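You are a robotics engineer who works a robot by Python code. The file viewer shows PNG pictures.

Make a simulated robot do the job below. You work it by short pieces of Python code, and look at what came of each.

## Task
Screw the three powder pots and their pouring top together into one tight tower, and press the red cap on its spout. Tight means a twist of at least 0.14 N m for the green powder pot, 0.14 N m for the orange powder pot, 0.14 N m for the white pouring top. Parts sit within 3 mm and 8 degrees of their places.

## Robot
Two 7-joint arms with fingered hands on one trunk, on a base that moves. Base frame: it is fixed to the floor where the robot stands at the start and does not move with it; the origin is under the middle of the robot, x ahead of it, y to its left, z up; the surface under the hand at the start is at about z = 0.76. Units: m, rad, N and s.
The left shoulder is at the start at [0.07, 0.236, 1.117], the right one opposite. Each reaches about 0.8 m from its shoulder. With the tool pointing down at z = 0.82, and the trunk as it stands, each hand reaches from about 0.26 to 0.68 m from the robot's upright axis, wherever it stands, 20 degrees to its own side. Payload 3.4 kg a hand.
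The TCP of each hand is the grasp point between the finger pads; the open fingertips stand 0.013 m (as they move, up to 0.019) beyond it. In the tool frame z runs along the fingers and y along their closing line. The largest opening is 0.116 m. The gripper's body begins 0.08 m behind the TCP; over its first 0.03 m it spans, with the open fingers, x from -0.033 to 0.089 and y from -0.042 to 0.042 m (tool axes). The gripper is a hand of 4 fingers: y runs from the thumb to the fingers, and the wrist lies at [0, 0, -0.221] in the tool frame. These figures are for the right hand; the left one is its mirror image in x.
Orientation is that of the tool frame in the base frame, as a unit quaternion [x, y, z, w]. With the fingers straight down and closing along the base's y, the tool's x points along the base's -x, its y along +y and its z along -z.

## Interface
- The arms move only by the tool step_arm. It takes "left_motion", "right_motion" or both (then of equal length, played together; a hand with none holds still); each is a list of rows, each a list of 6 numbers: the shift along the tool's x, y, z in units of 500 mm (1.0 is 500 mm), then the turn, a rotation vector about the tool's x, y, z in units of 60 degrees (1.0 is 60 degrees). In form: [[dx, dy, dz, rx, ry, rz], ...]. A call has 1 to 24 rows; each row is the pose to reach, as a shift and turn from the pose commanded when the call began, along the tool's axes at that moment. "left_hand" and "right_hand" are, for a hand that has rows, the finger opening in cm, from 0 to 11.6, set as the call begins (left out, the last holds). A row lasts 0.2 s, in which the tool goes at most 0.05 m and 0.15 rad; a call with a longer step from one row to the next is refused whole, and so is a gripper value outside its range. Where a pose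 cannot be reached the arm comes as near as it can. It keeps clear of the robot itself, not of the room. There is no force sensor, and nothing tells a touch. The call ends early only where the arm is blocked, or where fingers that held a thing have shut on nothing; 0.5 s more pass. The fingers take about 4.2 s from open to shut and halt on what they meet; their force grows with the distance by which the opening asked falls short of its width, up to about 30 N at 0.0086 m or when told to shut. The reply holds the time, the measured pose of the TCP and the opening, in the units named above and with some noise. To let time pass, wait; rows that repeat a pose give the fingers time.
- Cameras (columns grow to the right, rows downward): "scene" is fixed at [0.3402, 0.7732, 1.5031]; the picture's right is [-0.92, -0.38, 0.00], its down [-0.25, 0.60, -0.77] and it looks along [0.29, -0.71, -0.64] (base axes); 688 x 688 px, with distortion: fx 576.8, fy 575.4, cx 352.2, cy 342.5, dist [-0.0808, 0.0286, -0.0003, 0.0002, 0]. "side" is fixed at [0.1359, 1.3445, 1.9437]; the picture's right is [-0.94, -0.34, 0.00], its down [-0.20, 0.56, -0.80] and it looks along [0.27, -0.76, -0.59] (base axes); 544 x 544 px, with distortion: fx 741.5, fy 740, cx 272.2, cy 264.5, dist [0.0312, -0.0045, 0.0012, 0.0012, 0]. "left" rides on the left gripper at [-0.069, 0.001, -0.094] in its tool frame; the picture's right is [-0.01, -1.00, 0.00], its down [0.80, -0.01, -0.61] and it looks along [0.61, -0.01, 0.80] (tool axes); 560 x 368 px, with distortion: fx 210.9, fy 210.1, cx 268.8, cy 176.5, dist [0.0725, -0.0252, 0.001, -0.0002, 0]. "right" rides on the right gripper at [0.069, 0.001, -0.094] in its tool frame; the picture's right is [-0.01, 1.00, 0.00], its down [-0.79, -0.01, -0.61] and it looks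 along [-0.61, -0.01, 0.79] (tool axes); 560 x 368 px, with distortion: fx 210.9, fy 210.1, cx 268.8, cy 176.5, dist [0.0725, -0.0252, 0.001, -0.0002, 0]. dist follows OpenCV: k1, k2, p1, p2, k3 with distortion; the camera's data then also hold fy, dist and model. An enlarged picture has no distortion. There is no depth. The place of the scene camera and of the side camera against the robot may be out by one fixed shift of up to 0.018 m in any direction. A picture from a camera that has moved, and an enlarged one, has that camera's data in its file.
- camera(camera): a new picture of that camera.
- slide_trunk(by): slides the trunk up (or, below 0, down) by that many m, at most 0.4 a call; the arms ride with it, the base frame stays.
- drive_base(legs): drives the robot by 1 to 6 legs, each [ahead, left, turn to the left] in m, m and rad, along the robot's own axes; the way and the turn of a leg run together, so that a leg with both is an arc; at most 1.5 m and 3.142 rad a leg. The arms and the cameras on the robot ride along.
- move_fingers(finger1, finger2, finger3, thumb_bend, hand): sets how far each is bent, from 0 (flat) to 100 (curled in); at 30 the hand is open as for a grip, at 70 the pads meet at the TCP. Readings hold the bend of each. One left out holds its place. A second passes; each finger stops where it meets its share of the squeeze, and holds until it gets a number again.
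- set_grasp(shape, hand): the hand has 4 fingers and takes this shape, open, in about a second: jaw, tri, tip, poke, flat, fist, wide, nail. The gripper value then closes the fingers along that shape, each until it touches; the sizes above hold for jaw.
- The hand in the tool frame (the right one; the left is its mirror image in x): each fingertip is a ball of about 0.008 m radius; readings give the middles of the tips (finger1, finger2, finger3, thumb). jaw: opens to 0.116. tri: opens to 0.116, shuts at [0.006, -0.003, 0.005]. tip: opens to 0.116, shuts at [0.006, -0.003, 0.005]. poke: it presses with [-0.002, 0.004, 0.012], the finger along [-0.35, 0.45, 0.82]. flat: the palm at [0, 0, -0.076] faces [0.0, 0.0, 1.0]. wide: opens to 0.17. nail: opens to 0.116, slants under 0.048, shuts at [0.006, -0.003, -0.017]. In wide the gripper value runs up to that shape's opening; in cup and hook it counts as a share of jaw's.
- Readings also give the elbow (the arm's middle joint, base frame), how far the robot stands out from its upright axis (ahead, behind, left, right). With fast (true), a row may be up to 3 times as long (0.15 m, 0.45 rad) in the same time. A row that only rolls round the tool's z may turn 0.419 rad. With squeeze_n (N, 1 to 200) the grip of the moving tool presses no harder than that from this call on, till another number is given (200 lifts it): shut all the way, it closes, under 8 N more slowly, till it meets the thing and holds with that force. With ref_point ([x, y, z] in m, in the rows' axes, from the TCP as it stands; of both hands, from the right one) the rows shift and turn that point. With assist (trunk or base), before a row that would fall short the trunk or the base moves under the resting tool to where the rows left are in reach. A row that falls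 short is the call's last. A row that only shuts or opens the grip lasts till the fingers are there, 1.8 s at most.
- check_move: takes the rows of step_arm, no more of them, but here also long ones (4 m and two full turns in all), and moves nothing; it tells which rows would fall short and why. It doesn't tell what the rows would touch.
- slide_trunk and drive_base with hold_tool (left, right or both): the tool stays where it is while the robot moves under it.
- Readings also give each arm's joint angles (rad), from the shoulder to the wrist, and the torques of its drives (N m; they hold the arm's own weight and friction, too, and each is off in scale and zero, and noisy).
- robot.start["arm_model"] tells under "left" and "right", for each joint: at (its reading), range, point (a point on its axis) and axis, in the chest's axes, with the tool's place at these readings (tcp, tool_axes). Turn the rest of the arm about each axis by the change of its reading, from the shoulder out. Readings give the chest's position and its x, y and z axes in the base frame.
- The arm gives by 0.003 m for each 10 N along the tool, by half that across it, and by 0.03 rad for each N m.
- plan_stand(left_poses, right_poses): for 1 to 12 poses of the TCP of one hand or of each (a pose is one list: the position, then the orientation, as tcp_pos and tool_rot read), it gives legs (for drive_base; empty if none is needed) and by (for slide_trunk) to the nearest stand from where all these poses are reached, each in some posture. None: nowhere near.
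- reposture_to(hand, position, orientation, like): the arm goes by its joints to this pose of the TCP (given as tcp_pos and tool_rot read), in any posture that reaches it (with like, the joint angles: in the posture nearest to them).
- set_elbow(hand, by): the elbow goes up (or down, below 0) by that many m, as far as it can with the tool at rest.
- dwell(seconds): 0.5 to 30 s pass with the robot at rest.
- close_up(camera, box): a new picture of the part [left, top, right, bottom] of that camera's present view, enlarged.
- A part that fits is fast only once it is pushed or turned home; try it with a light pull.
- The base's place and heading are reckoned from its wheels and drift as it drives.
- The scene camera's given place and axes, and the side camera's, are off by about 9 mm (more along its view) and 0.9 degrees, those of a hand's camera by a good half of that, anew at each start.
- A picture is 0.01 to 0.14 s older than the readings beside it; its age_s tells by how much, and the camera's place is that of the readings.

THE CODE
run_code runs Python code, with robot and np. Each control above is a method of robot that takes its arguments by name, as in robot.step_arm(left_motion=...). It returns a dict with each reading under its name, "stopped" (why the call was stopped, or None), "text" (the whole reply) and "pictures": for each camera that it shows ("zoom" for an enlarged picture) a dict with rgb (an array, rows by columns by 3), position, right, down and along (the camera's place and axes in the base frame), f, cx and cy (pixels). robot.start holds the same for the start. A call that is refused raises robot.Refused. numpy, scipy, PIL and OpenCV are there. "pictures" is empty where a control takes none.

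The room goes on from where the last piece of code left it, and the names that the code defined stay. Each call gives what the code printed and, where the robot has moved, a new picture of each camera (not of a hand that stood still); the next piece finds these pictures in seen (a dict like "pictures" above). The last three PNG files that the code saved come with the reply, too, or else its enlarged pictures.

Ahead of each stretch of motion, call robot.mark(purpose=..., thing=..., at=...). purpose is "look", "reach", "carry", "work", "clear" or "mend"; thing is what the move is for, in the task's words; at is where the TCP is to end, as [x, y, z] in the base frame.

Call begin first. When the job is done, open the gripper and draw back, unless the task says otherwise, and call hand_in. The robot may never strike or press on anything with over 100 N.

Request:
begin()

```text
The code runs in /workdir/runs/start0.
t: 0.0
left_tcp_pos: [0.4873, 0.3033, 1.0944]
left_tool_rot: [-0.001, 1.0, 0.0, 0.0]
left_gripper_width: 0.1158
left_shape: jaw
left_bend: [30.0, 30.0, 30.0, 30.0]
left_fingertips: [[-0.0193, 0.0663, 0.0054], [0.0196, 0.0661, 0.0051], [0.0188, -0.0659, 0.005], [-0.0191, -0.0657, 0.0044]]
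left_joint angles: [1.906, 0.923, -1.408, 1.482, -1.393, 2.012, -0.956]
left_joint torques: [10.9, -2.31, 5.51, -0.21, -0.11, -0.09, 0.13]
left_elbow: [0.244, 0.437, 1.1847]
right_tcp_pos: [0.4988, -0.2134, 1.0053]
right_tool_rot: [-0.001, 1.0, 0.0, -0.001]
right_gripper_width: 0.116
right_shape: jaw
right_bend: [30.0, 30.0, 30.0, 30.0]
right_fingertips: [[0.0191, 0.0664, 0.005], [-0.0195, 0.0659, 0.005], [-0.0193, -0.0655, 0.0048], [0.0194, -0.0666, 0.0043]]
right_joint angles: [1.429, 0.733, -1.037, 1.623, -1.663, 2.012, 2.412]
right_joint torques: [11.51, -0.4, 5.76, 0.76, 0.13, -0.02, 0.01]
right_elbow: [0.2882, -0.4003, 1.0981]
trunk travel left (down, up): [-0.623, 0.317]
robot x, y, heading: [0.0002, -0.0011, -0.001]
stands out: [0.583, 0.263, 0.505, 0.477]
chest position: [0.0027, 0.0002, 1.1164]
chest axes: [[1.0, 0.0, -0.003], [0.0, 1.0, -0.0003], [0.003, 0.0003, 1.0]]
at 0 s; pictures: scene, right, left, side
```

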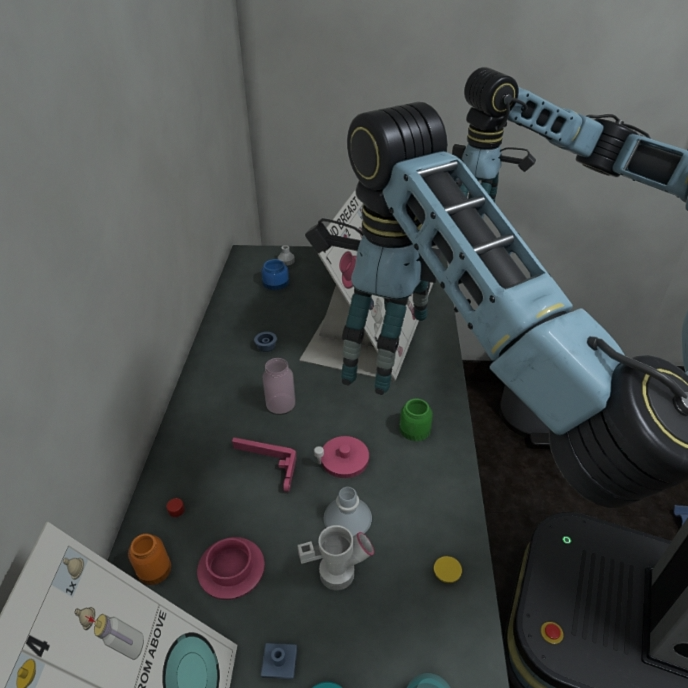

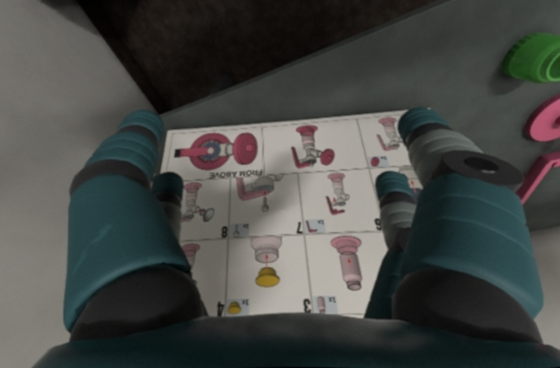

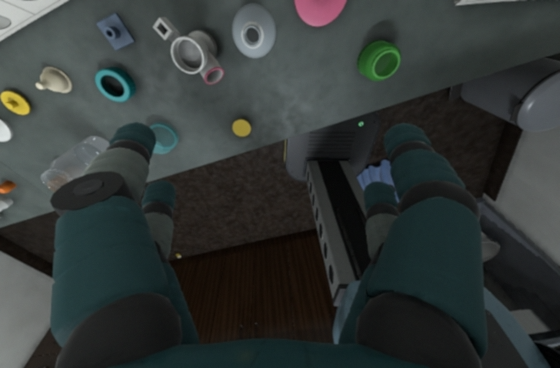

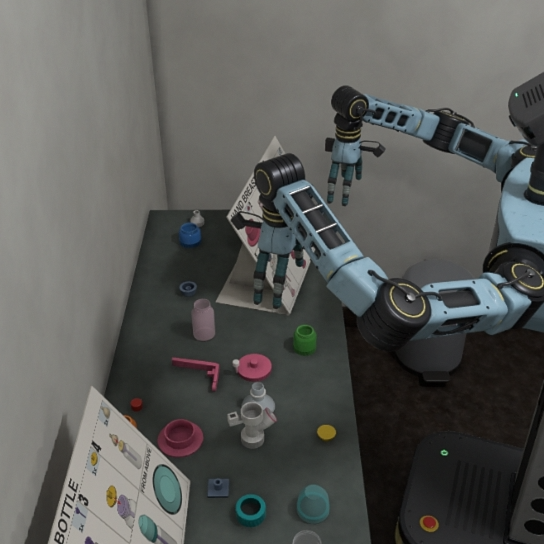

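```python
from PIL import Image
import json
def save(p,name,s=1):
    im=Image.fromarray(p['rgb'].astype('uint8'))
    if s!=1: im=im.resize((int(im.width*s),int(im.height*s)),Image.LANCZOS)
    im.save(name)
print(robot.start.keys())
print({k:v for k,v in robot.start['pictures']['scene'].items() if k!='rgb'})
print(robot.start['arm_model'])
z1=robot.close_up(camera='scene',box=[220,220,340,340])
print(z1['text'])
print({k:v for k,v in z1['pictures']['zoom'].items() if k!='rgb'}, z1['pictures']['zoom']['rgb'].shape)
z2=robot.close_up(camera='scene',box=[100,480,220,600])
z3=robot.close_up(camera='scene',box=[350,360,470,480])
```

```text
dict_keys(['stopped', 'text', 't', 'left_tcp_pos', 'left_tool_rot', 'left_gripper_width', 'left_shape', 'left_bend', 'left_fingertips', 'left_joint angles', 'left_joint torques', 'left_elbow', 'right_tcp_pos', 'right_tool_rot', 'right_gripper_width', 'right_shape', 'right_bend', 'right_fingertips', 'right_joint angles', 'right_joint torques', 'right_elbow', 'trunk travel left (down, up)', 'robot x, y, heading', 'stands out', 'chest position', 'chest axes', 'pictures', 'arm_model'])
{'position': array([0.3402, 0.7732, 1.5031]), 'right': array([-0.9243, -0.3817,  0.    ]), 'down': array([-0.2458,  0.5952, -0.7651]), 'along': array([ 0.292 , -0.7072, -0.6439]), 'f': 576.8, 'cx': 352.2, 'cy': 342.5, 'fy': 575.4, 'dist': array([-0.0808,  0.0286, -0.0003,  0.0002,  0.    ]), 'model': 'radial', 'age_s': 0.088}
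{'left': {'at': [1.9066, 0.9238, -1.40848, 1.48178, -1.39242, 2.01167, -0.95574], 'range': [[-1.15192, 2.96706], [-0.40143, 2.56563], [-2.56563, 2.56563], [0.03491, 2.51327], [-2.86234, 2.86234], [-2.00713, 2.00713], [-3.00197, 3.00197]], 'point': [[0.0666, 0.1689, 0.0003], [0.0666, 0.2358, 0.0004], [0.1133, 0.3012, 0.0168], [0.2419, 0.4369, 0.0671], [0.3279, 0.4105, 0.1135], [0.48, 0.3029, 0.2023], [0.4802, 0.3029, 0.1473]], 'axis': [[0.0, -1.0, -0.0003], [-0.3324, -0.0003, 0.9431], [-0.5686, -0.7978, -0.2006], [0.4496, -0.0972, -0.8879], [-0.7367, 0.5217, -0.4302], [0.5768, 0.8169, 0.0029], [-0.0048, -0.0001, 1.0]], 'slides': [False, False, False, False, False, False, False], 'tcp': [0.481, 0.3029, -0.0191], 'tool_axes': [[-1.0, -0.0002, -0.0048], [-0.0002, 1.0, 0.0001], [0.0048, 0.0001, -1.0]]}, 'right': {'at': [1.42995, 0.73234, -1.03707, 1.62368, -1.6633, 2.01167, 2.41257], 'range': [[-1.15192, 2.96706], [-0.40143, 2.56563], [-2.56563, 2.56563], [0.03491, 2.51327], [-2.86234, 2.86234], [-2.00713, 2.00713], [-3.00197, 3.00197]], 'point': [[0.0666, -0.1695, 0.0002], [0.0666, -0.2364, 0.0002], [0.1271, -0.2913, -0.0082], [0.2864, -0.4009, -0.0156], [0.3668, -0.3536, 0.0239], [0.4906, -0.2144, 0.1126], [0.4909, -0.2144, 0.0576]], 'axis': [[0.0, -1.0, -0.0003], [-0.1374, 0.0003, -0.9905], [0.7365, -0.6686, -0.1024], [-0.2187, -0.3786, 0.8994], [0.6002, 0.6745, 0.4299], [-0.7459, 0.6661, -0.0036], [0.0051, 0.0002, -1.0]], 'slides': [False, False, False, False, False, False, False], 'tcp': [0.4918, -0.2143, -0.1088], 'tool_axes': [[-1.0, -0.0001, -0.0051], [-0.0001, 1.0, 0.0002], [0.0051, 0.0002, -1.0]]}}
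5.67 times; it has an f, cx and cy of its own
{'position': array([0.3402, 0.7732, 1.5031]), 'right': array([-0.9243, -0.3817,  0.    ]), 'down': array([-0.2458,  0.5952, -0.7651]), 'along': array([ 0.292 , -0.7072, -0.6439]), 'f': 3273.1, 'cx': 756.5, 'cy': 702.1, 'age_s': 0.088} (688, 688, 3)
at 0 s; pictures: 002_zoom.png, 003_zoom.png, 004_zoom.png
```

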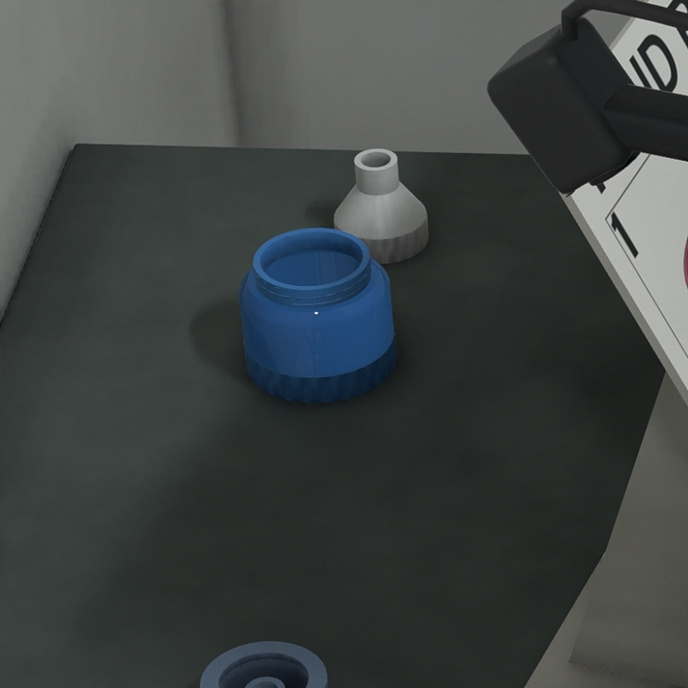

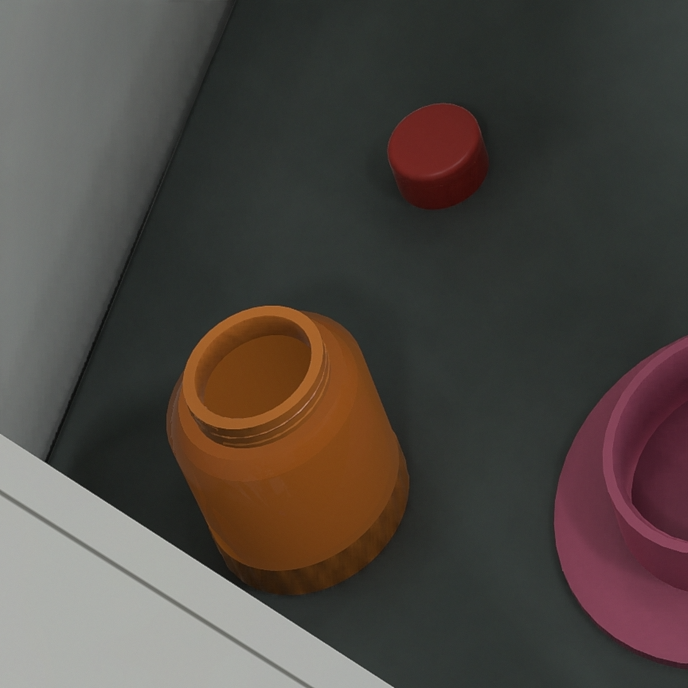

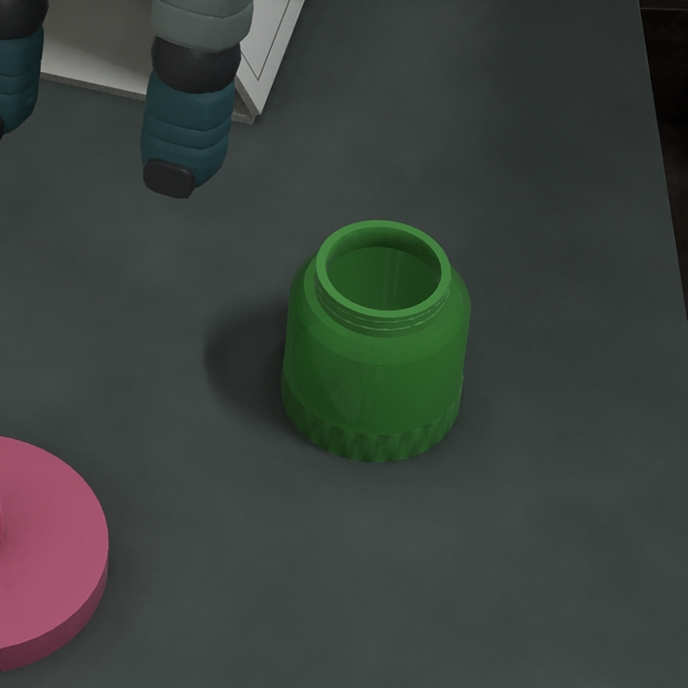

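```python
S0=robot.start['pictures']
a=robot.close_up(camera='left',box=[0,0,280,240])
b=robot.close_up(camera='side',box=[0,280,272,544])
c=robot.close_up(camera='side',box=[120,130,360,370])
```

```text
at 0 s; pictures: 005_zoom.png, 006_zoom.png, 007_zoom.png
```

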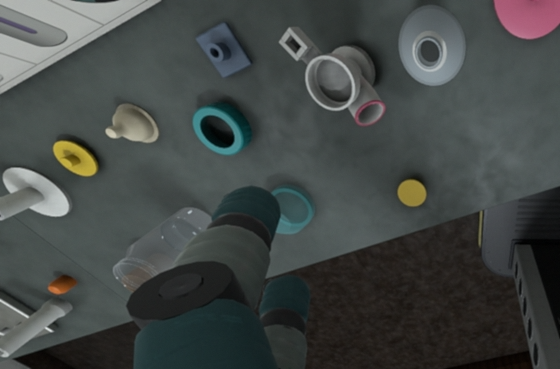

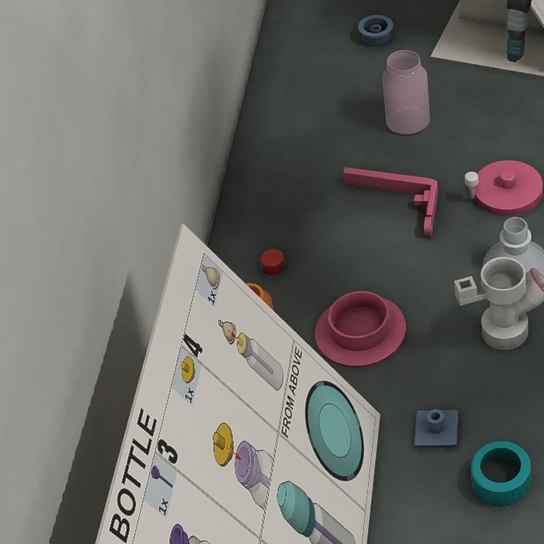

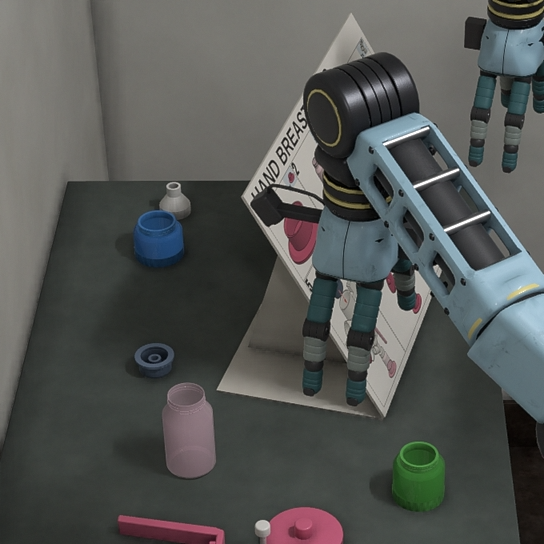

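```python
import cv2
from scipy.spatial.transform import Rotation as Rot
from scipy.optimize import least_squares
def camR(p): return np.array([p['right'],p['down'],p['along']])
def camK(p): return np.array([[p['f'],0,p['cx']],[0,p.get('fy',p['f']),p['cy']],[0,0,1.]])
def proj(p,X):
    X=np.atleast_2d(np.array(X,float))
    c=(X-p['position'])@camR(p).T
    x=c[:,0]/c[:,2]; y=c[:,1]/c[:,2]
    if 'dist' in p and p['dist'] is not None:
        k1,k2,p1,p2,k3=p['dist']; r2=x*x+y*y; d=1+k1*r2+k2*r2**2+k3*r2**3
        x,y=x*d+2*p1*x*y+p2*(r2+2*x*x), y*d+p1*(r2+2*y*y)+2*p2*x*y
    return np.stack([p['f']*x+p['cx'],p.get('fy',p['f'])*y+p['cy']],1)
def ray(p,uv):
    uv=np.array(uv,float).reshape(-1,1,2)
    d=p.get('dist',None)
    n=cv2.undistortPoints(uv,camK(p),None if d is None else np.array(d)).reshape(-1,2)
    v=np.c_[n,np.ones(len(n))]@camR(p)
    return v/np.linalg.norm(v,axis=1,keepdims=True)
def onz(p,uv,z):
    v=ray(p,uv); t=(z-p['position'][2])/v[:,2]
    r=p['position']+v*t[:,None]
    return r[0] if len(r)==1 else r
def tri(obs):
    A=np.zeros((3,3));b=np.zeros(3)
    for p,uv in obs:
        v=ray(p,uv)[0];M=np.eye(3)-np.outer(v,v);A+=M;b+=M@p['position']
    X=np.linalg.solve(A,b)
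    return X,[np.round(proj(p,X)[0]-uv,1) for p,uv in obs]
def topmap(p,z,x0=0.1,x1=1.2,y0=-0.6,y1=1.0,res=0.0015):
    xs=np.arange(x1,x0,-res);ys=np.arange(y1,y0,-res)
    Y,X=np.meshgrid(ys,xs)
    P=np.stack([X.ravel(),Y.ravel(),np.full(X.size,z)],1)
    uv=proj(p,P).astype(np.float32)
    c=(P-p['position'])@camR(p).T
    bad=(c[:,2]<=0)|((c[:,0]**2+c[:,1]**2)/c[:,2]**2>2.6)
    uv[bad]=-10
    im=cv2.remap(p['rgb'].astype('uint8'),uv[:,0].reshape(X.shape),uv[:,1].reshape(X.shape),cv2.INTER_LINEAR)
    for x in np.arange(np.ceil(x0*10)/10,x1,0.1):
        r=int((x1-x)/res);cv2.line(im,(0,r),(im.shape[1],r),(255,255,0),1);cv2.putText(im,'%.1f'%x,(2,r-2),0,0.4,(255,255,0))
    for y in np.arange(np.ceil(y0*10)/10,y1,0.1):
        c=int((y1-y)/res);cv2.line(im,(c,0),(c,im.shape[0]),(255,255,0),1);cv2.putText(im,'%.1f'%y,(c+2,12),0,0.4,(255,255,0))
    return im
Image.fromarray(topmap(S0['scene'],0.76)).save('m1.png')
Image.fromarray(topmap(S0['side'],0.76)).save('m2.png')
Image.fromarray(topmap(S0['left'],0.76,y1=1.3,y0=-0.3,x0=-0.1,x1=1.0)).save('m3.png')
np.set_printoptions(precision=4,suppress=True)
print('cap top',tri([(S0['scene'],(175,504)),(S0['side'],(136,401))]))
print('green top',tri([(S0['scene'],(417,406.5)),(S0['side'],(305,330.5))]))
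print('green top',tri([(S0['scene'],(417,406.5)),(S0['left'],(386,65))]))
print('yellow',tri([(S0['scene'],(448,568)),(S0['left'],(241,128)),(S0['side'],(326,431))]))
```

```text
cap top (array([0.7736, 0.4196, 0.7788]), [array([-2. , -1.9]), array([1.5, 1.3])])
green top (array([0.4798, 0.1839, 0.8734]), [array([-0.8,  0.3]), array([ 0.6, -0.2])])
green top (array([0.4918, 0.1194, 0.8084]), [array([ 1.2, -0.7]), array([-0.8, -1.3])])
yellow (array([0.3724, 0.361 , 0.7796]), [array([-1.1, -3.3]), array([-1.4, -1.1]), array([2.3, 1.2])])
at 0 s; pictures: m1.png, m2.png, m3.png
```

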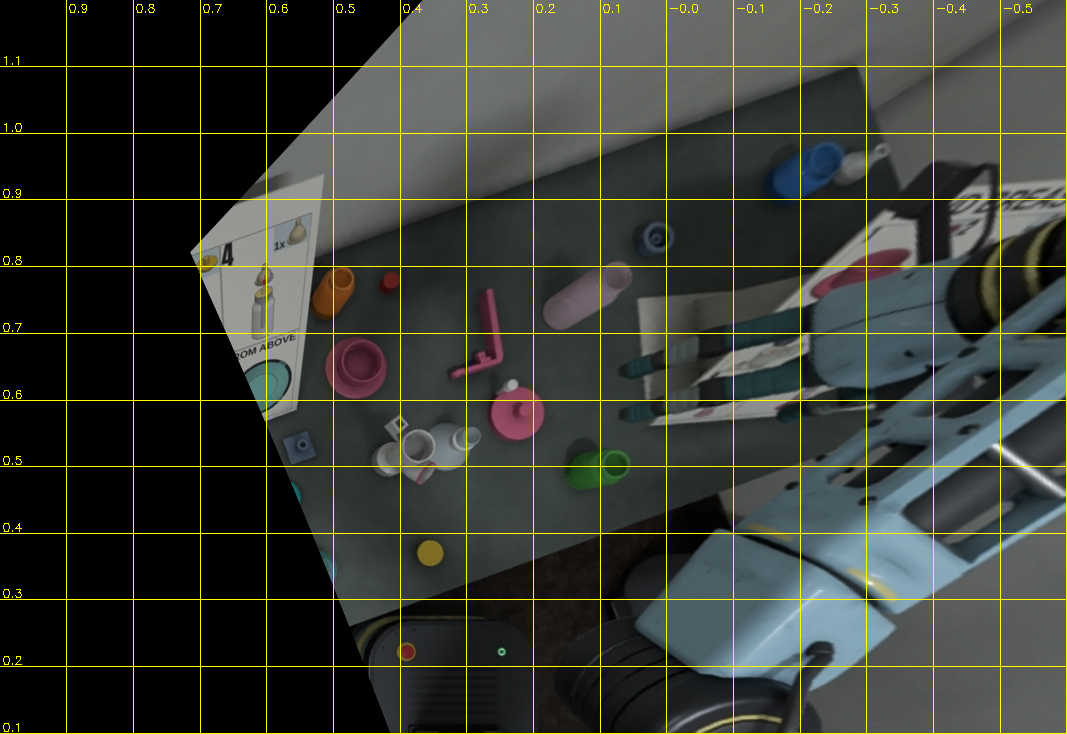

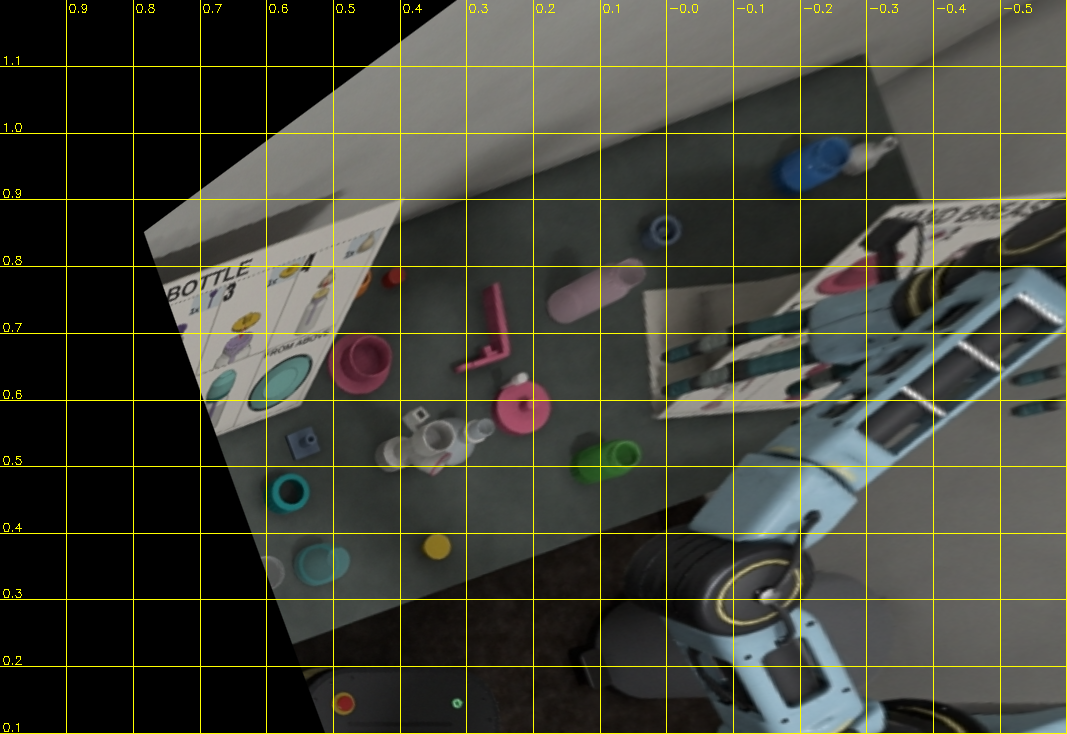

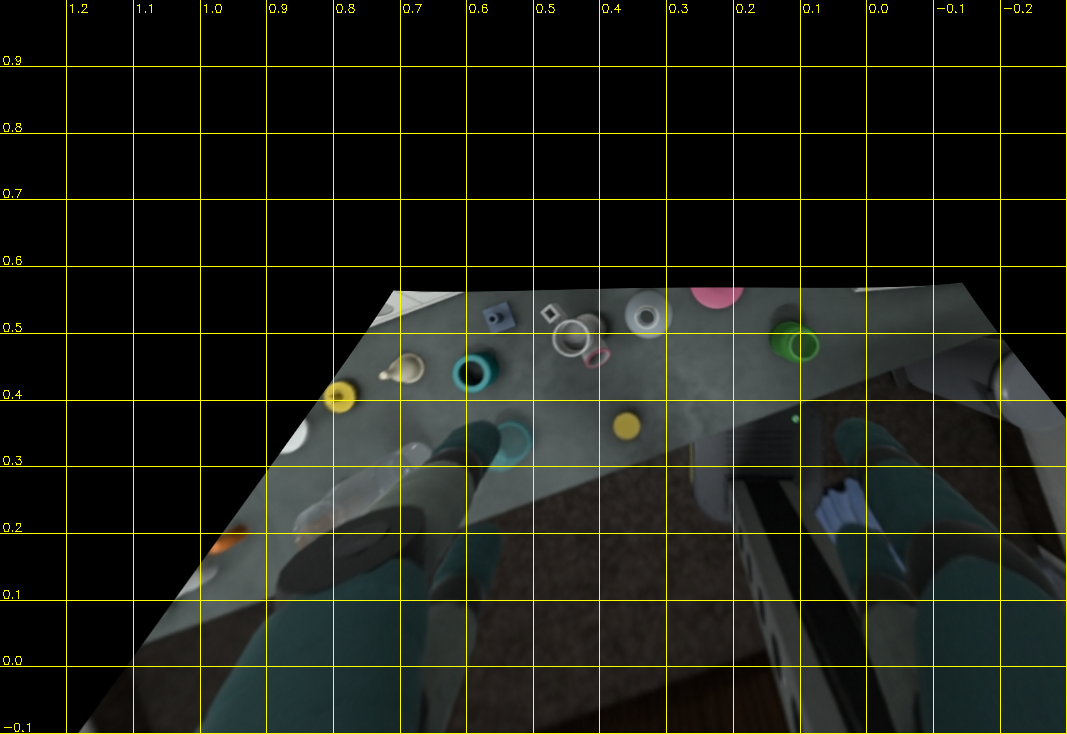

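```python
a=robot.close_up(camera='side',box=[330,60,544,330])
b=robot.close_up(camera='side',box=[320,320,544,544])
c=robot.close_up(camera='left',box=[230,60,560,280])
```

```text
at 0 s; pictures: 008_zoom.png, 009_zoom.png, 010_zoom.png
```

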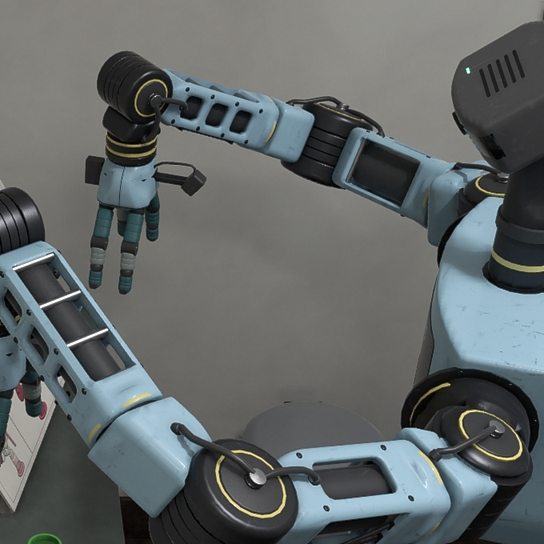

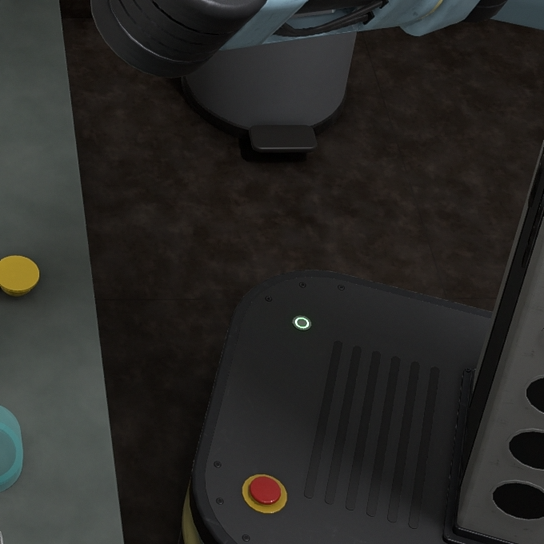

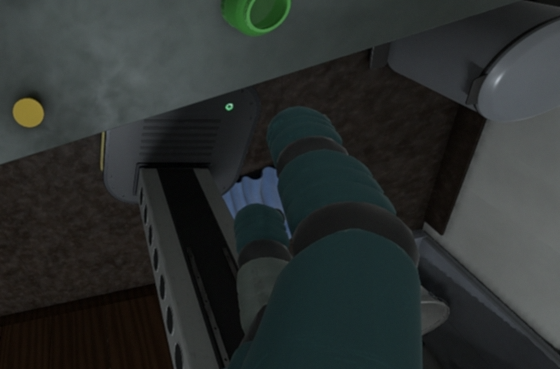

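```python
Image.fromarray(topmap(S0['side'],0.0,x0=-0.9,x1=0.9,y0=-1.3,y1=0.9,res=0.003)).save('m1.png')
Image.fromarray(topmap(S0['left'],0.0,x0=-1.3,x1=0.9,y0=-1.3,y1=1.3,res=0.003)).save('m2.png')
Image.fromarray(topmap(S0['right'],0.0,x0=-0.9,x1=0.9,y0=-1.3,y1=0.9,res=0.003)).save('m3.png')
print('led',tri([(S0['scene'],(567,540)),(S0['side'],(444,453)),(S0['left'],(361,124))]))
print('estop',tri([(S0['scene'],(553,631)),(S0['side'],(429,522))]))
for uv in [(407,447),(422,435),(397,520),(402,543)]: print(onz(S0['side'],uv,0.28))
print('table edge',onz(S0['scene'],[(507,687),(458,330)],0.76), onz(S0['left'],[(0,228),(285,141),(559,55)],0.76),onz(S0['right'],[(165,110),(450,0)],0.76))
print('sheet top corner',tri([(S0['side'],(226,216)),(S0['scene'],(312,243))]))
print('sheet2 top corner',tri([(S0['side'],(92,387)),(S0['scene'],(49,522))]))
print('sheet2 low corner',tri([(S0['side'],(190,480)),(S0['scene'],(238,645))]))
```

```text
led (array([ 0.1443, -0.1311,  0.2375]), [array([-1.7, -4.4]), array([1.4, 2.1]), array([-1.1,  0.1])])
estop (array([0.1491, 0.1548, 0.3078]), [array([ 0.3, -0.1]), array([-0.2,  0.2])])
[ 0.25   -0.0856  0.28  ]
[ 0.2185 -0.1435  0.28  ]
[0.2267 0.1565 0.28  ]
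[0.2013 0.2168 0.28  ]
table edge [[ 0.2631  0.4772  0.76  ]
 [ 0.4911 -0.1631  0.76  ]] [[ 0.0318  1.0876  0.76  ]
 [ 0.3307  0.264   0.76  ]
 [ 0.4989 -0.1977  0.76  ]] [[ 0.5526 -0.38    0.76  ]
 [ 0.4234  0.005   0.76  ]]
sheet top corner (array([ 0.7648, -0.0589,  0.9594]), [array([ 0.3, -0.2]), array([-0.3,  0.3])])
sheet2 top corner (array([0.7338, 0.6023, 1.014 ]), [array([0.5, 0.7]), array([-0.8, -1.1])])
sheet2 low corner (array([0.582 , 0.5614, 0.7784]), [array([1.8, 0.6]), array([-2.6, -1. ])])
at 0 s; pictures: m1.png, m2.png, m3.png
```

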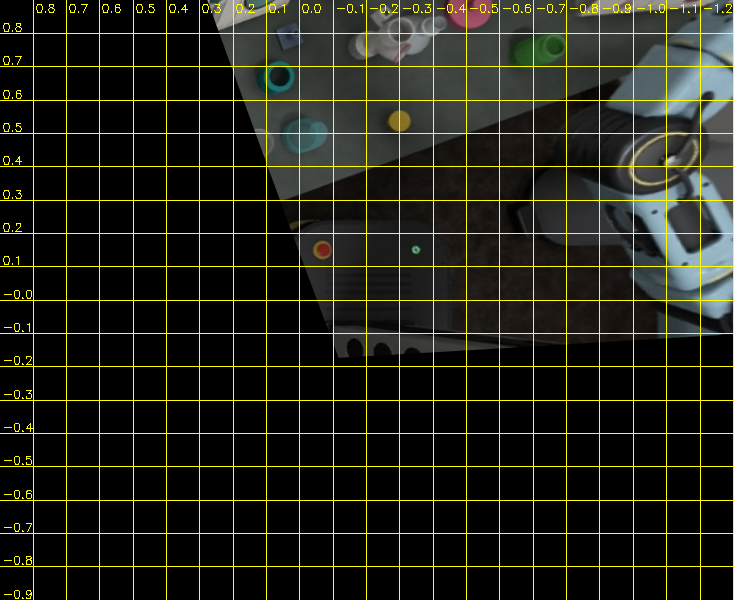

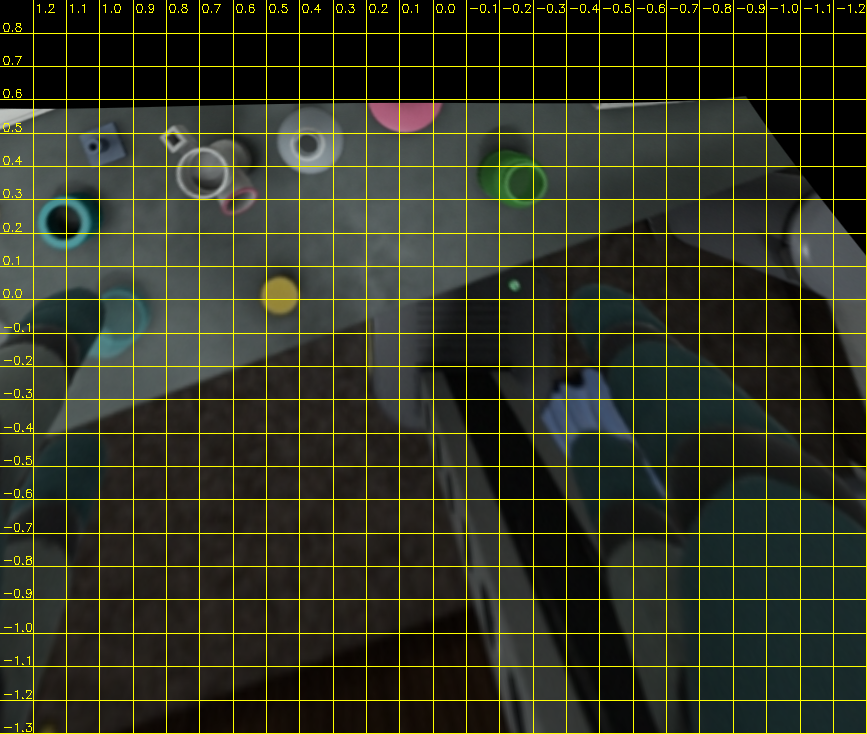

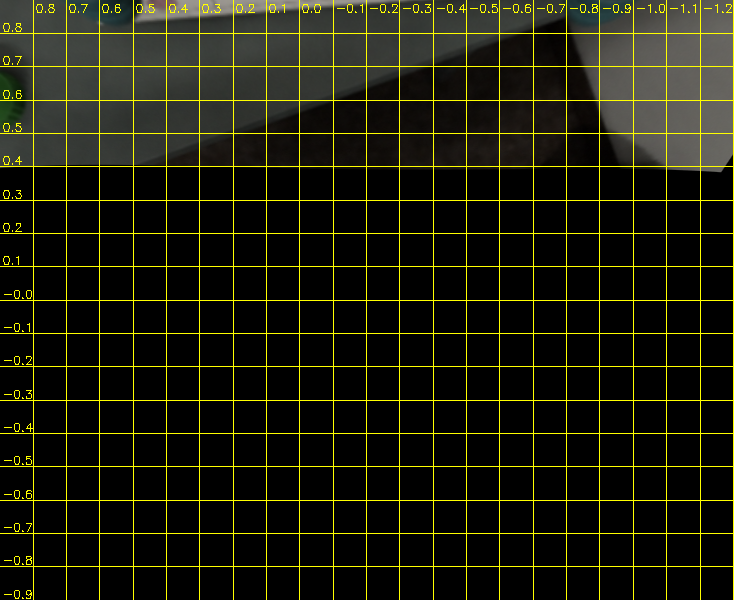

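```python
def zoom(cam,c,h,w=None):
    w=w or h
    r=robot.close_up(camera=cam,box=[int(round(c[0]-w/2)),int(round(c[1]-h/2)),int(round(c[0]+w/2)),int(round(c[1]+h/2))])
    return r['pictures']['zoom']
def tipsW(st,h):
    R=Rot.from_quat(st[h+'_tool_rot']).as_matrix()
    return np.array(st[h+'_tcp_pos'])+np.array(st[h+'_fingertips'])@R.T
def draw(p,pts,name=None,col=(255,0,0),r=3,im=None):
    im=np.ascontiguousarray(p['rgb'].astype('uint8')).copy() if im is None else im
    for uv in proj(p,pts): cv2.circle(im,(int(round(uv[0])),int(round(uv[1]))),r,col,1)
    if name: Image.fromarray(im).save(name)
    return im
st=robot.start
zs=[zoom('scene',(375,310),200),zoom('side',(275,260),120),zoom('side',(350,160),110)]
for i,p in enumerate(zs): draw(p,np.r_[tipsW(st,'left'),tipsW(st,'right'),[S0['left']['position'],S0['right']['position']]],'h%d.png'%i)
r=robot.camera(camera='left'); print(r.keys(), r['text'])
```

```text
dict_keys(['stopped', 'text', 'taken', 'pictures']) taken
at 0 s; pictures: h0.png, h1.png, h2.png
```

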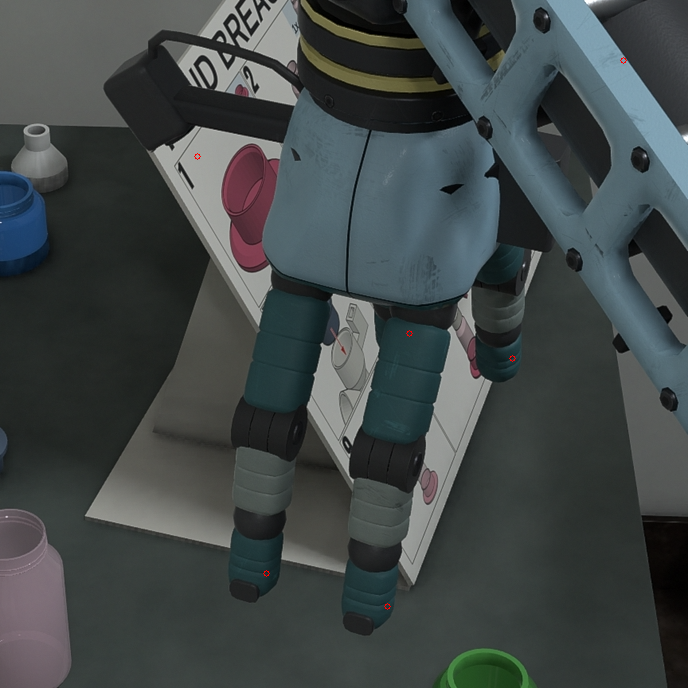

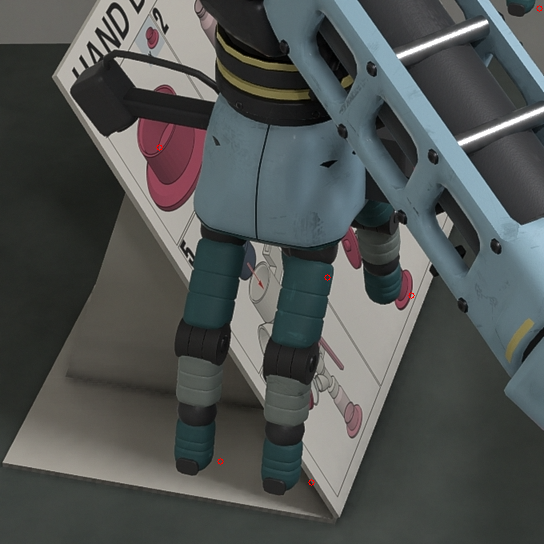

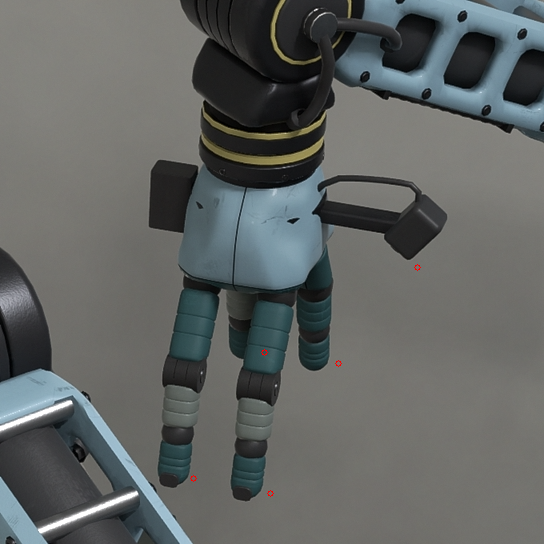

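```python
zA=zoom('scene',(380,490),200); zB=zoom('side',(280,385),130); zC=zoom('left',(280,80),158,240)
save(zA,'a.png');save(zB,'b.png');save(zC,'c.png',2)
```

```text
at 0 s; pictures: a.png, b.png, c.png
```

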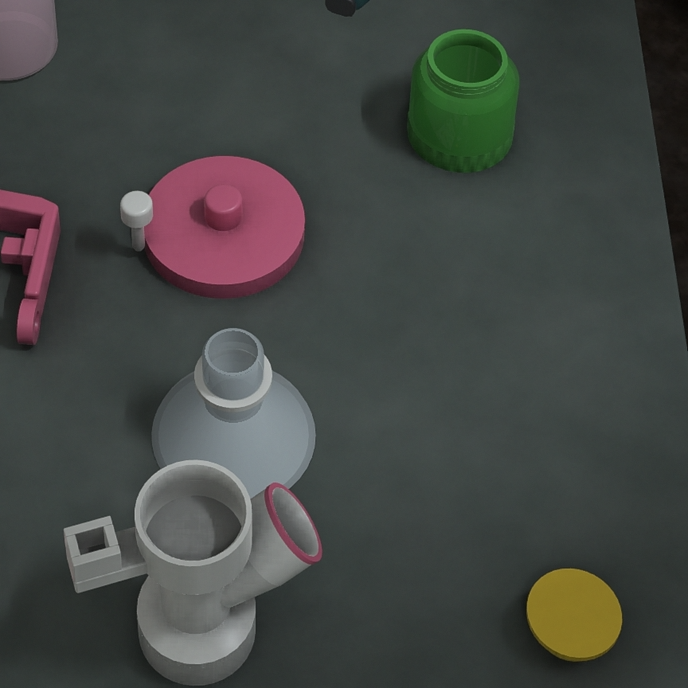

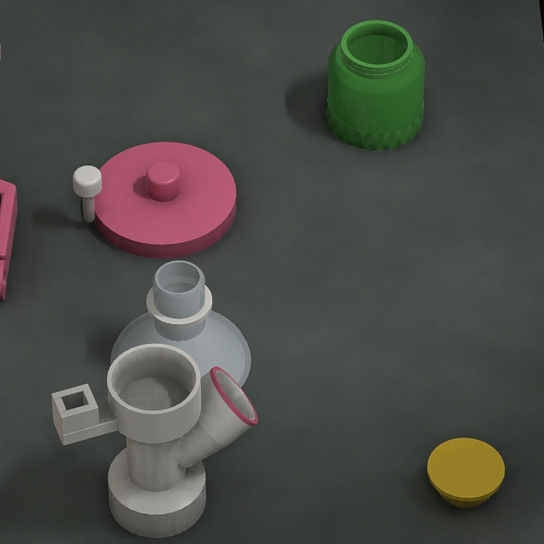

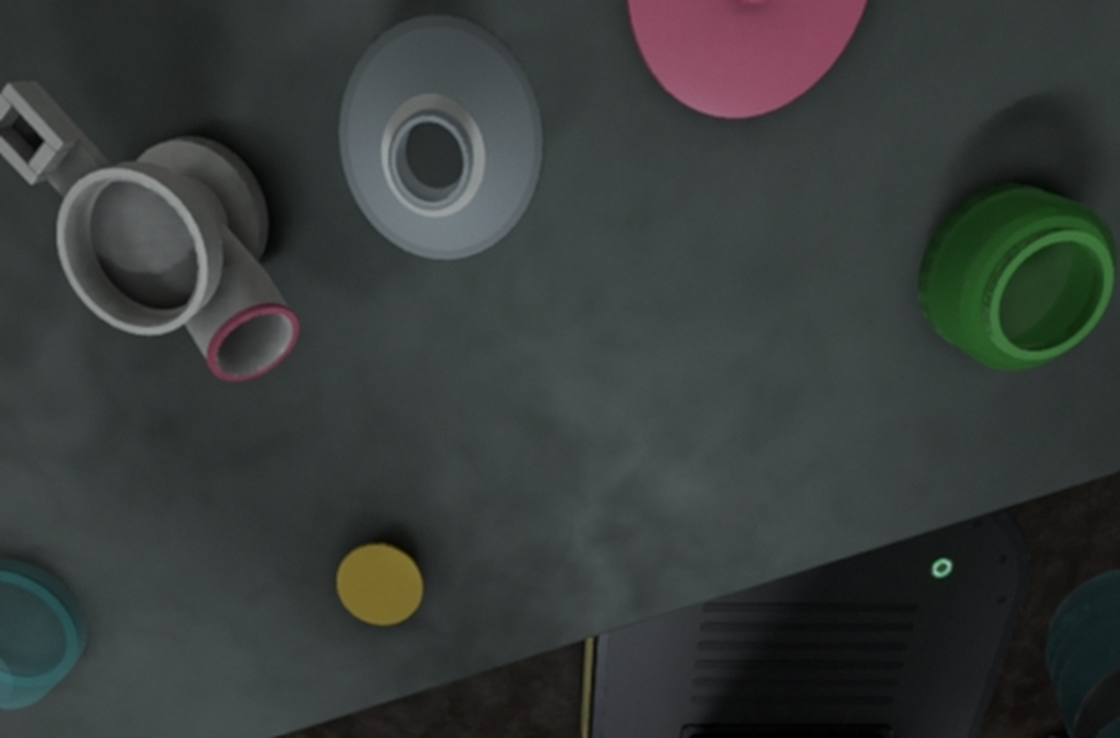

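```python
zD=zoom('side',(190,255),110); zE=zoom('right',(490,85),92,140); zF=zoom('side',(180,440),130)
save(zD,'d.png');save(zE,'e.png',2);save(zF,'f.png')
```

```text
at 0 s; pictures: d.png, e.png, f.png
```

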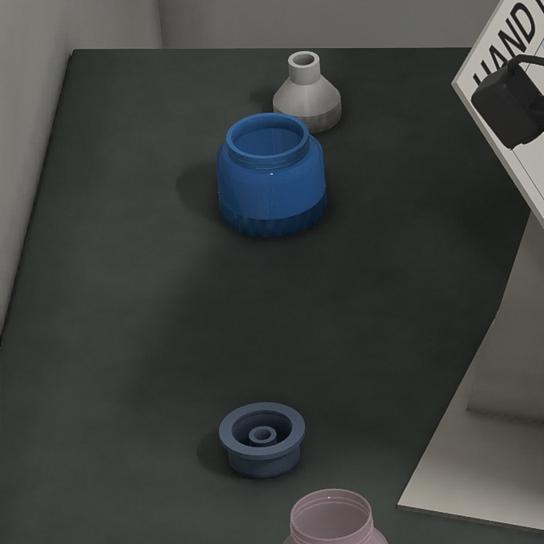

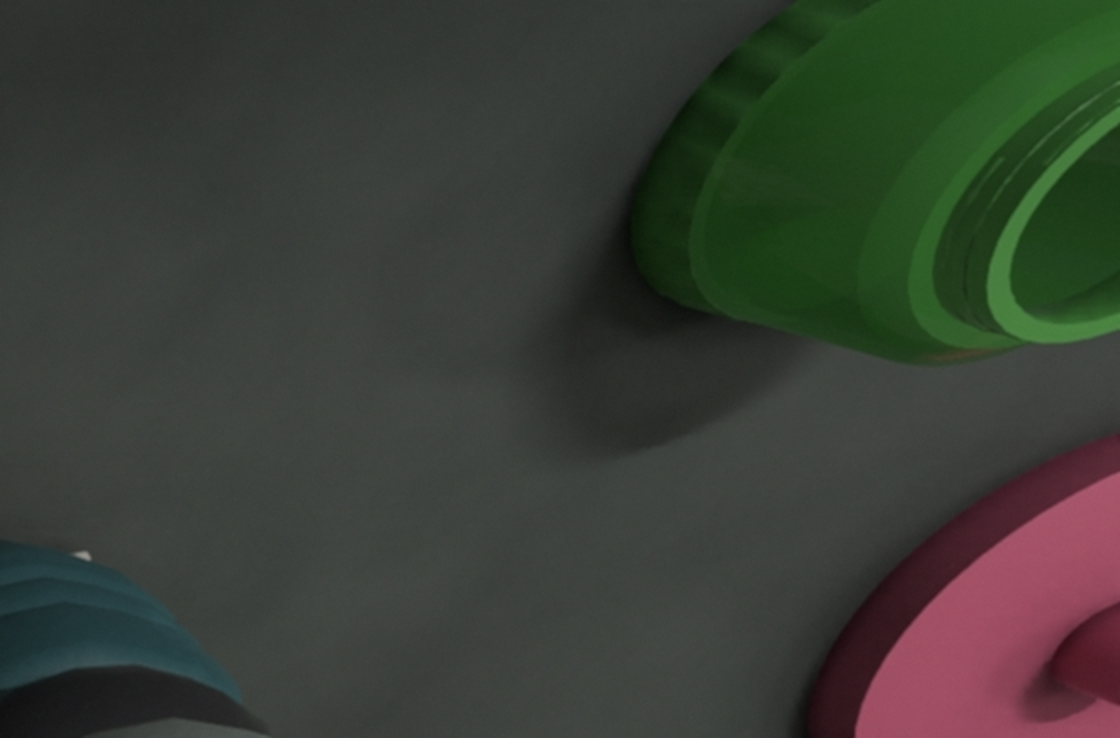

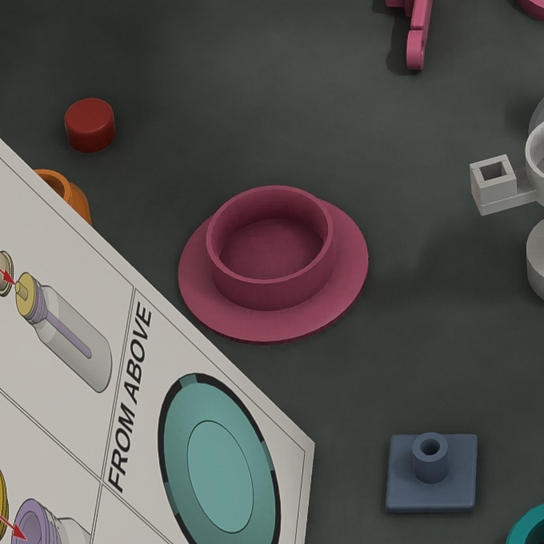

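```python
def drawball(p,X,r,im,col=(255,0,0),s=1):
    d=X-p['position'];D=np.linalg.norm(d);d/=D
    u=np.cross(d,[0.3,0.5,0.8]);u/=np.linalg.norm(u);v=np.cross(d,u)
    a=np.linspace(0,2*np.pi,40)
    pts=X+r*(np.outer(np.cos(a),u)+np.outer(np.sin(a),v))
    cv2.polylines(im,[np.round((proj(p,pts)+0.5)*s-0.5).astype(np.int32)],True,col,1)
def big(p,s): return cv2.resize(p['rgb'].astype('uint8'),None,fx=s,fy=s,interpolation=cv2.INTER_CUBIC)
zH={}
for h in ['left','right']:
    p=zoom(h,(280,170),250,380); zH[h]=p
    im=big(p,2)
    for X in tipsW(st,h): drawball(p,X,0.008,im,s=2)
    Image.fromarray(im).save(h+'.png')
```

```text
at 0 s; pictures: left.png, right.png
```

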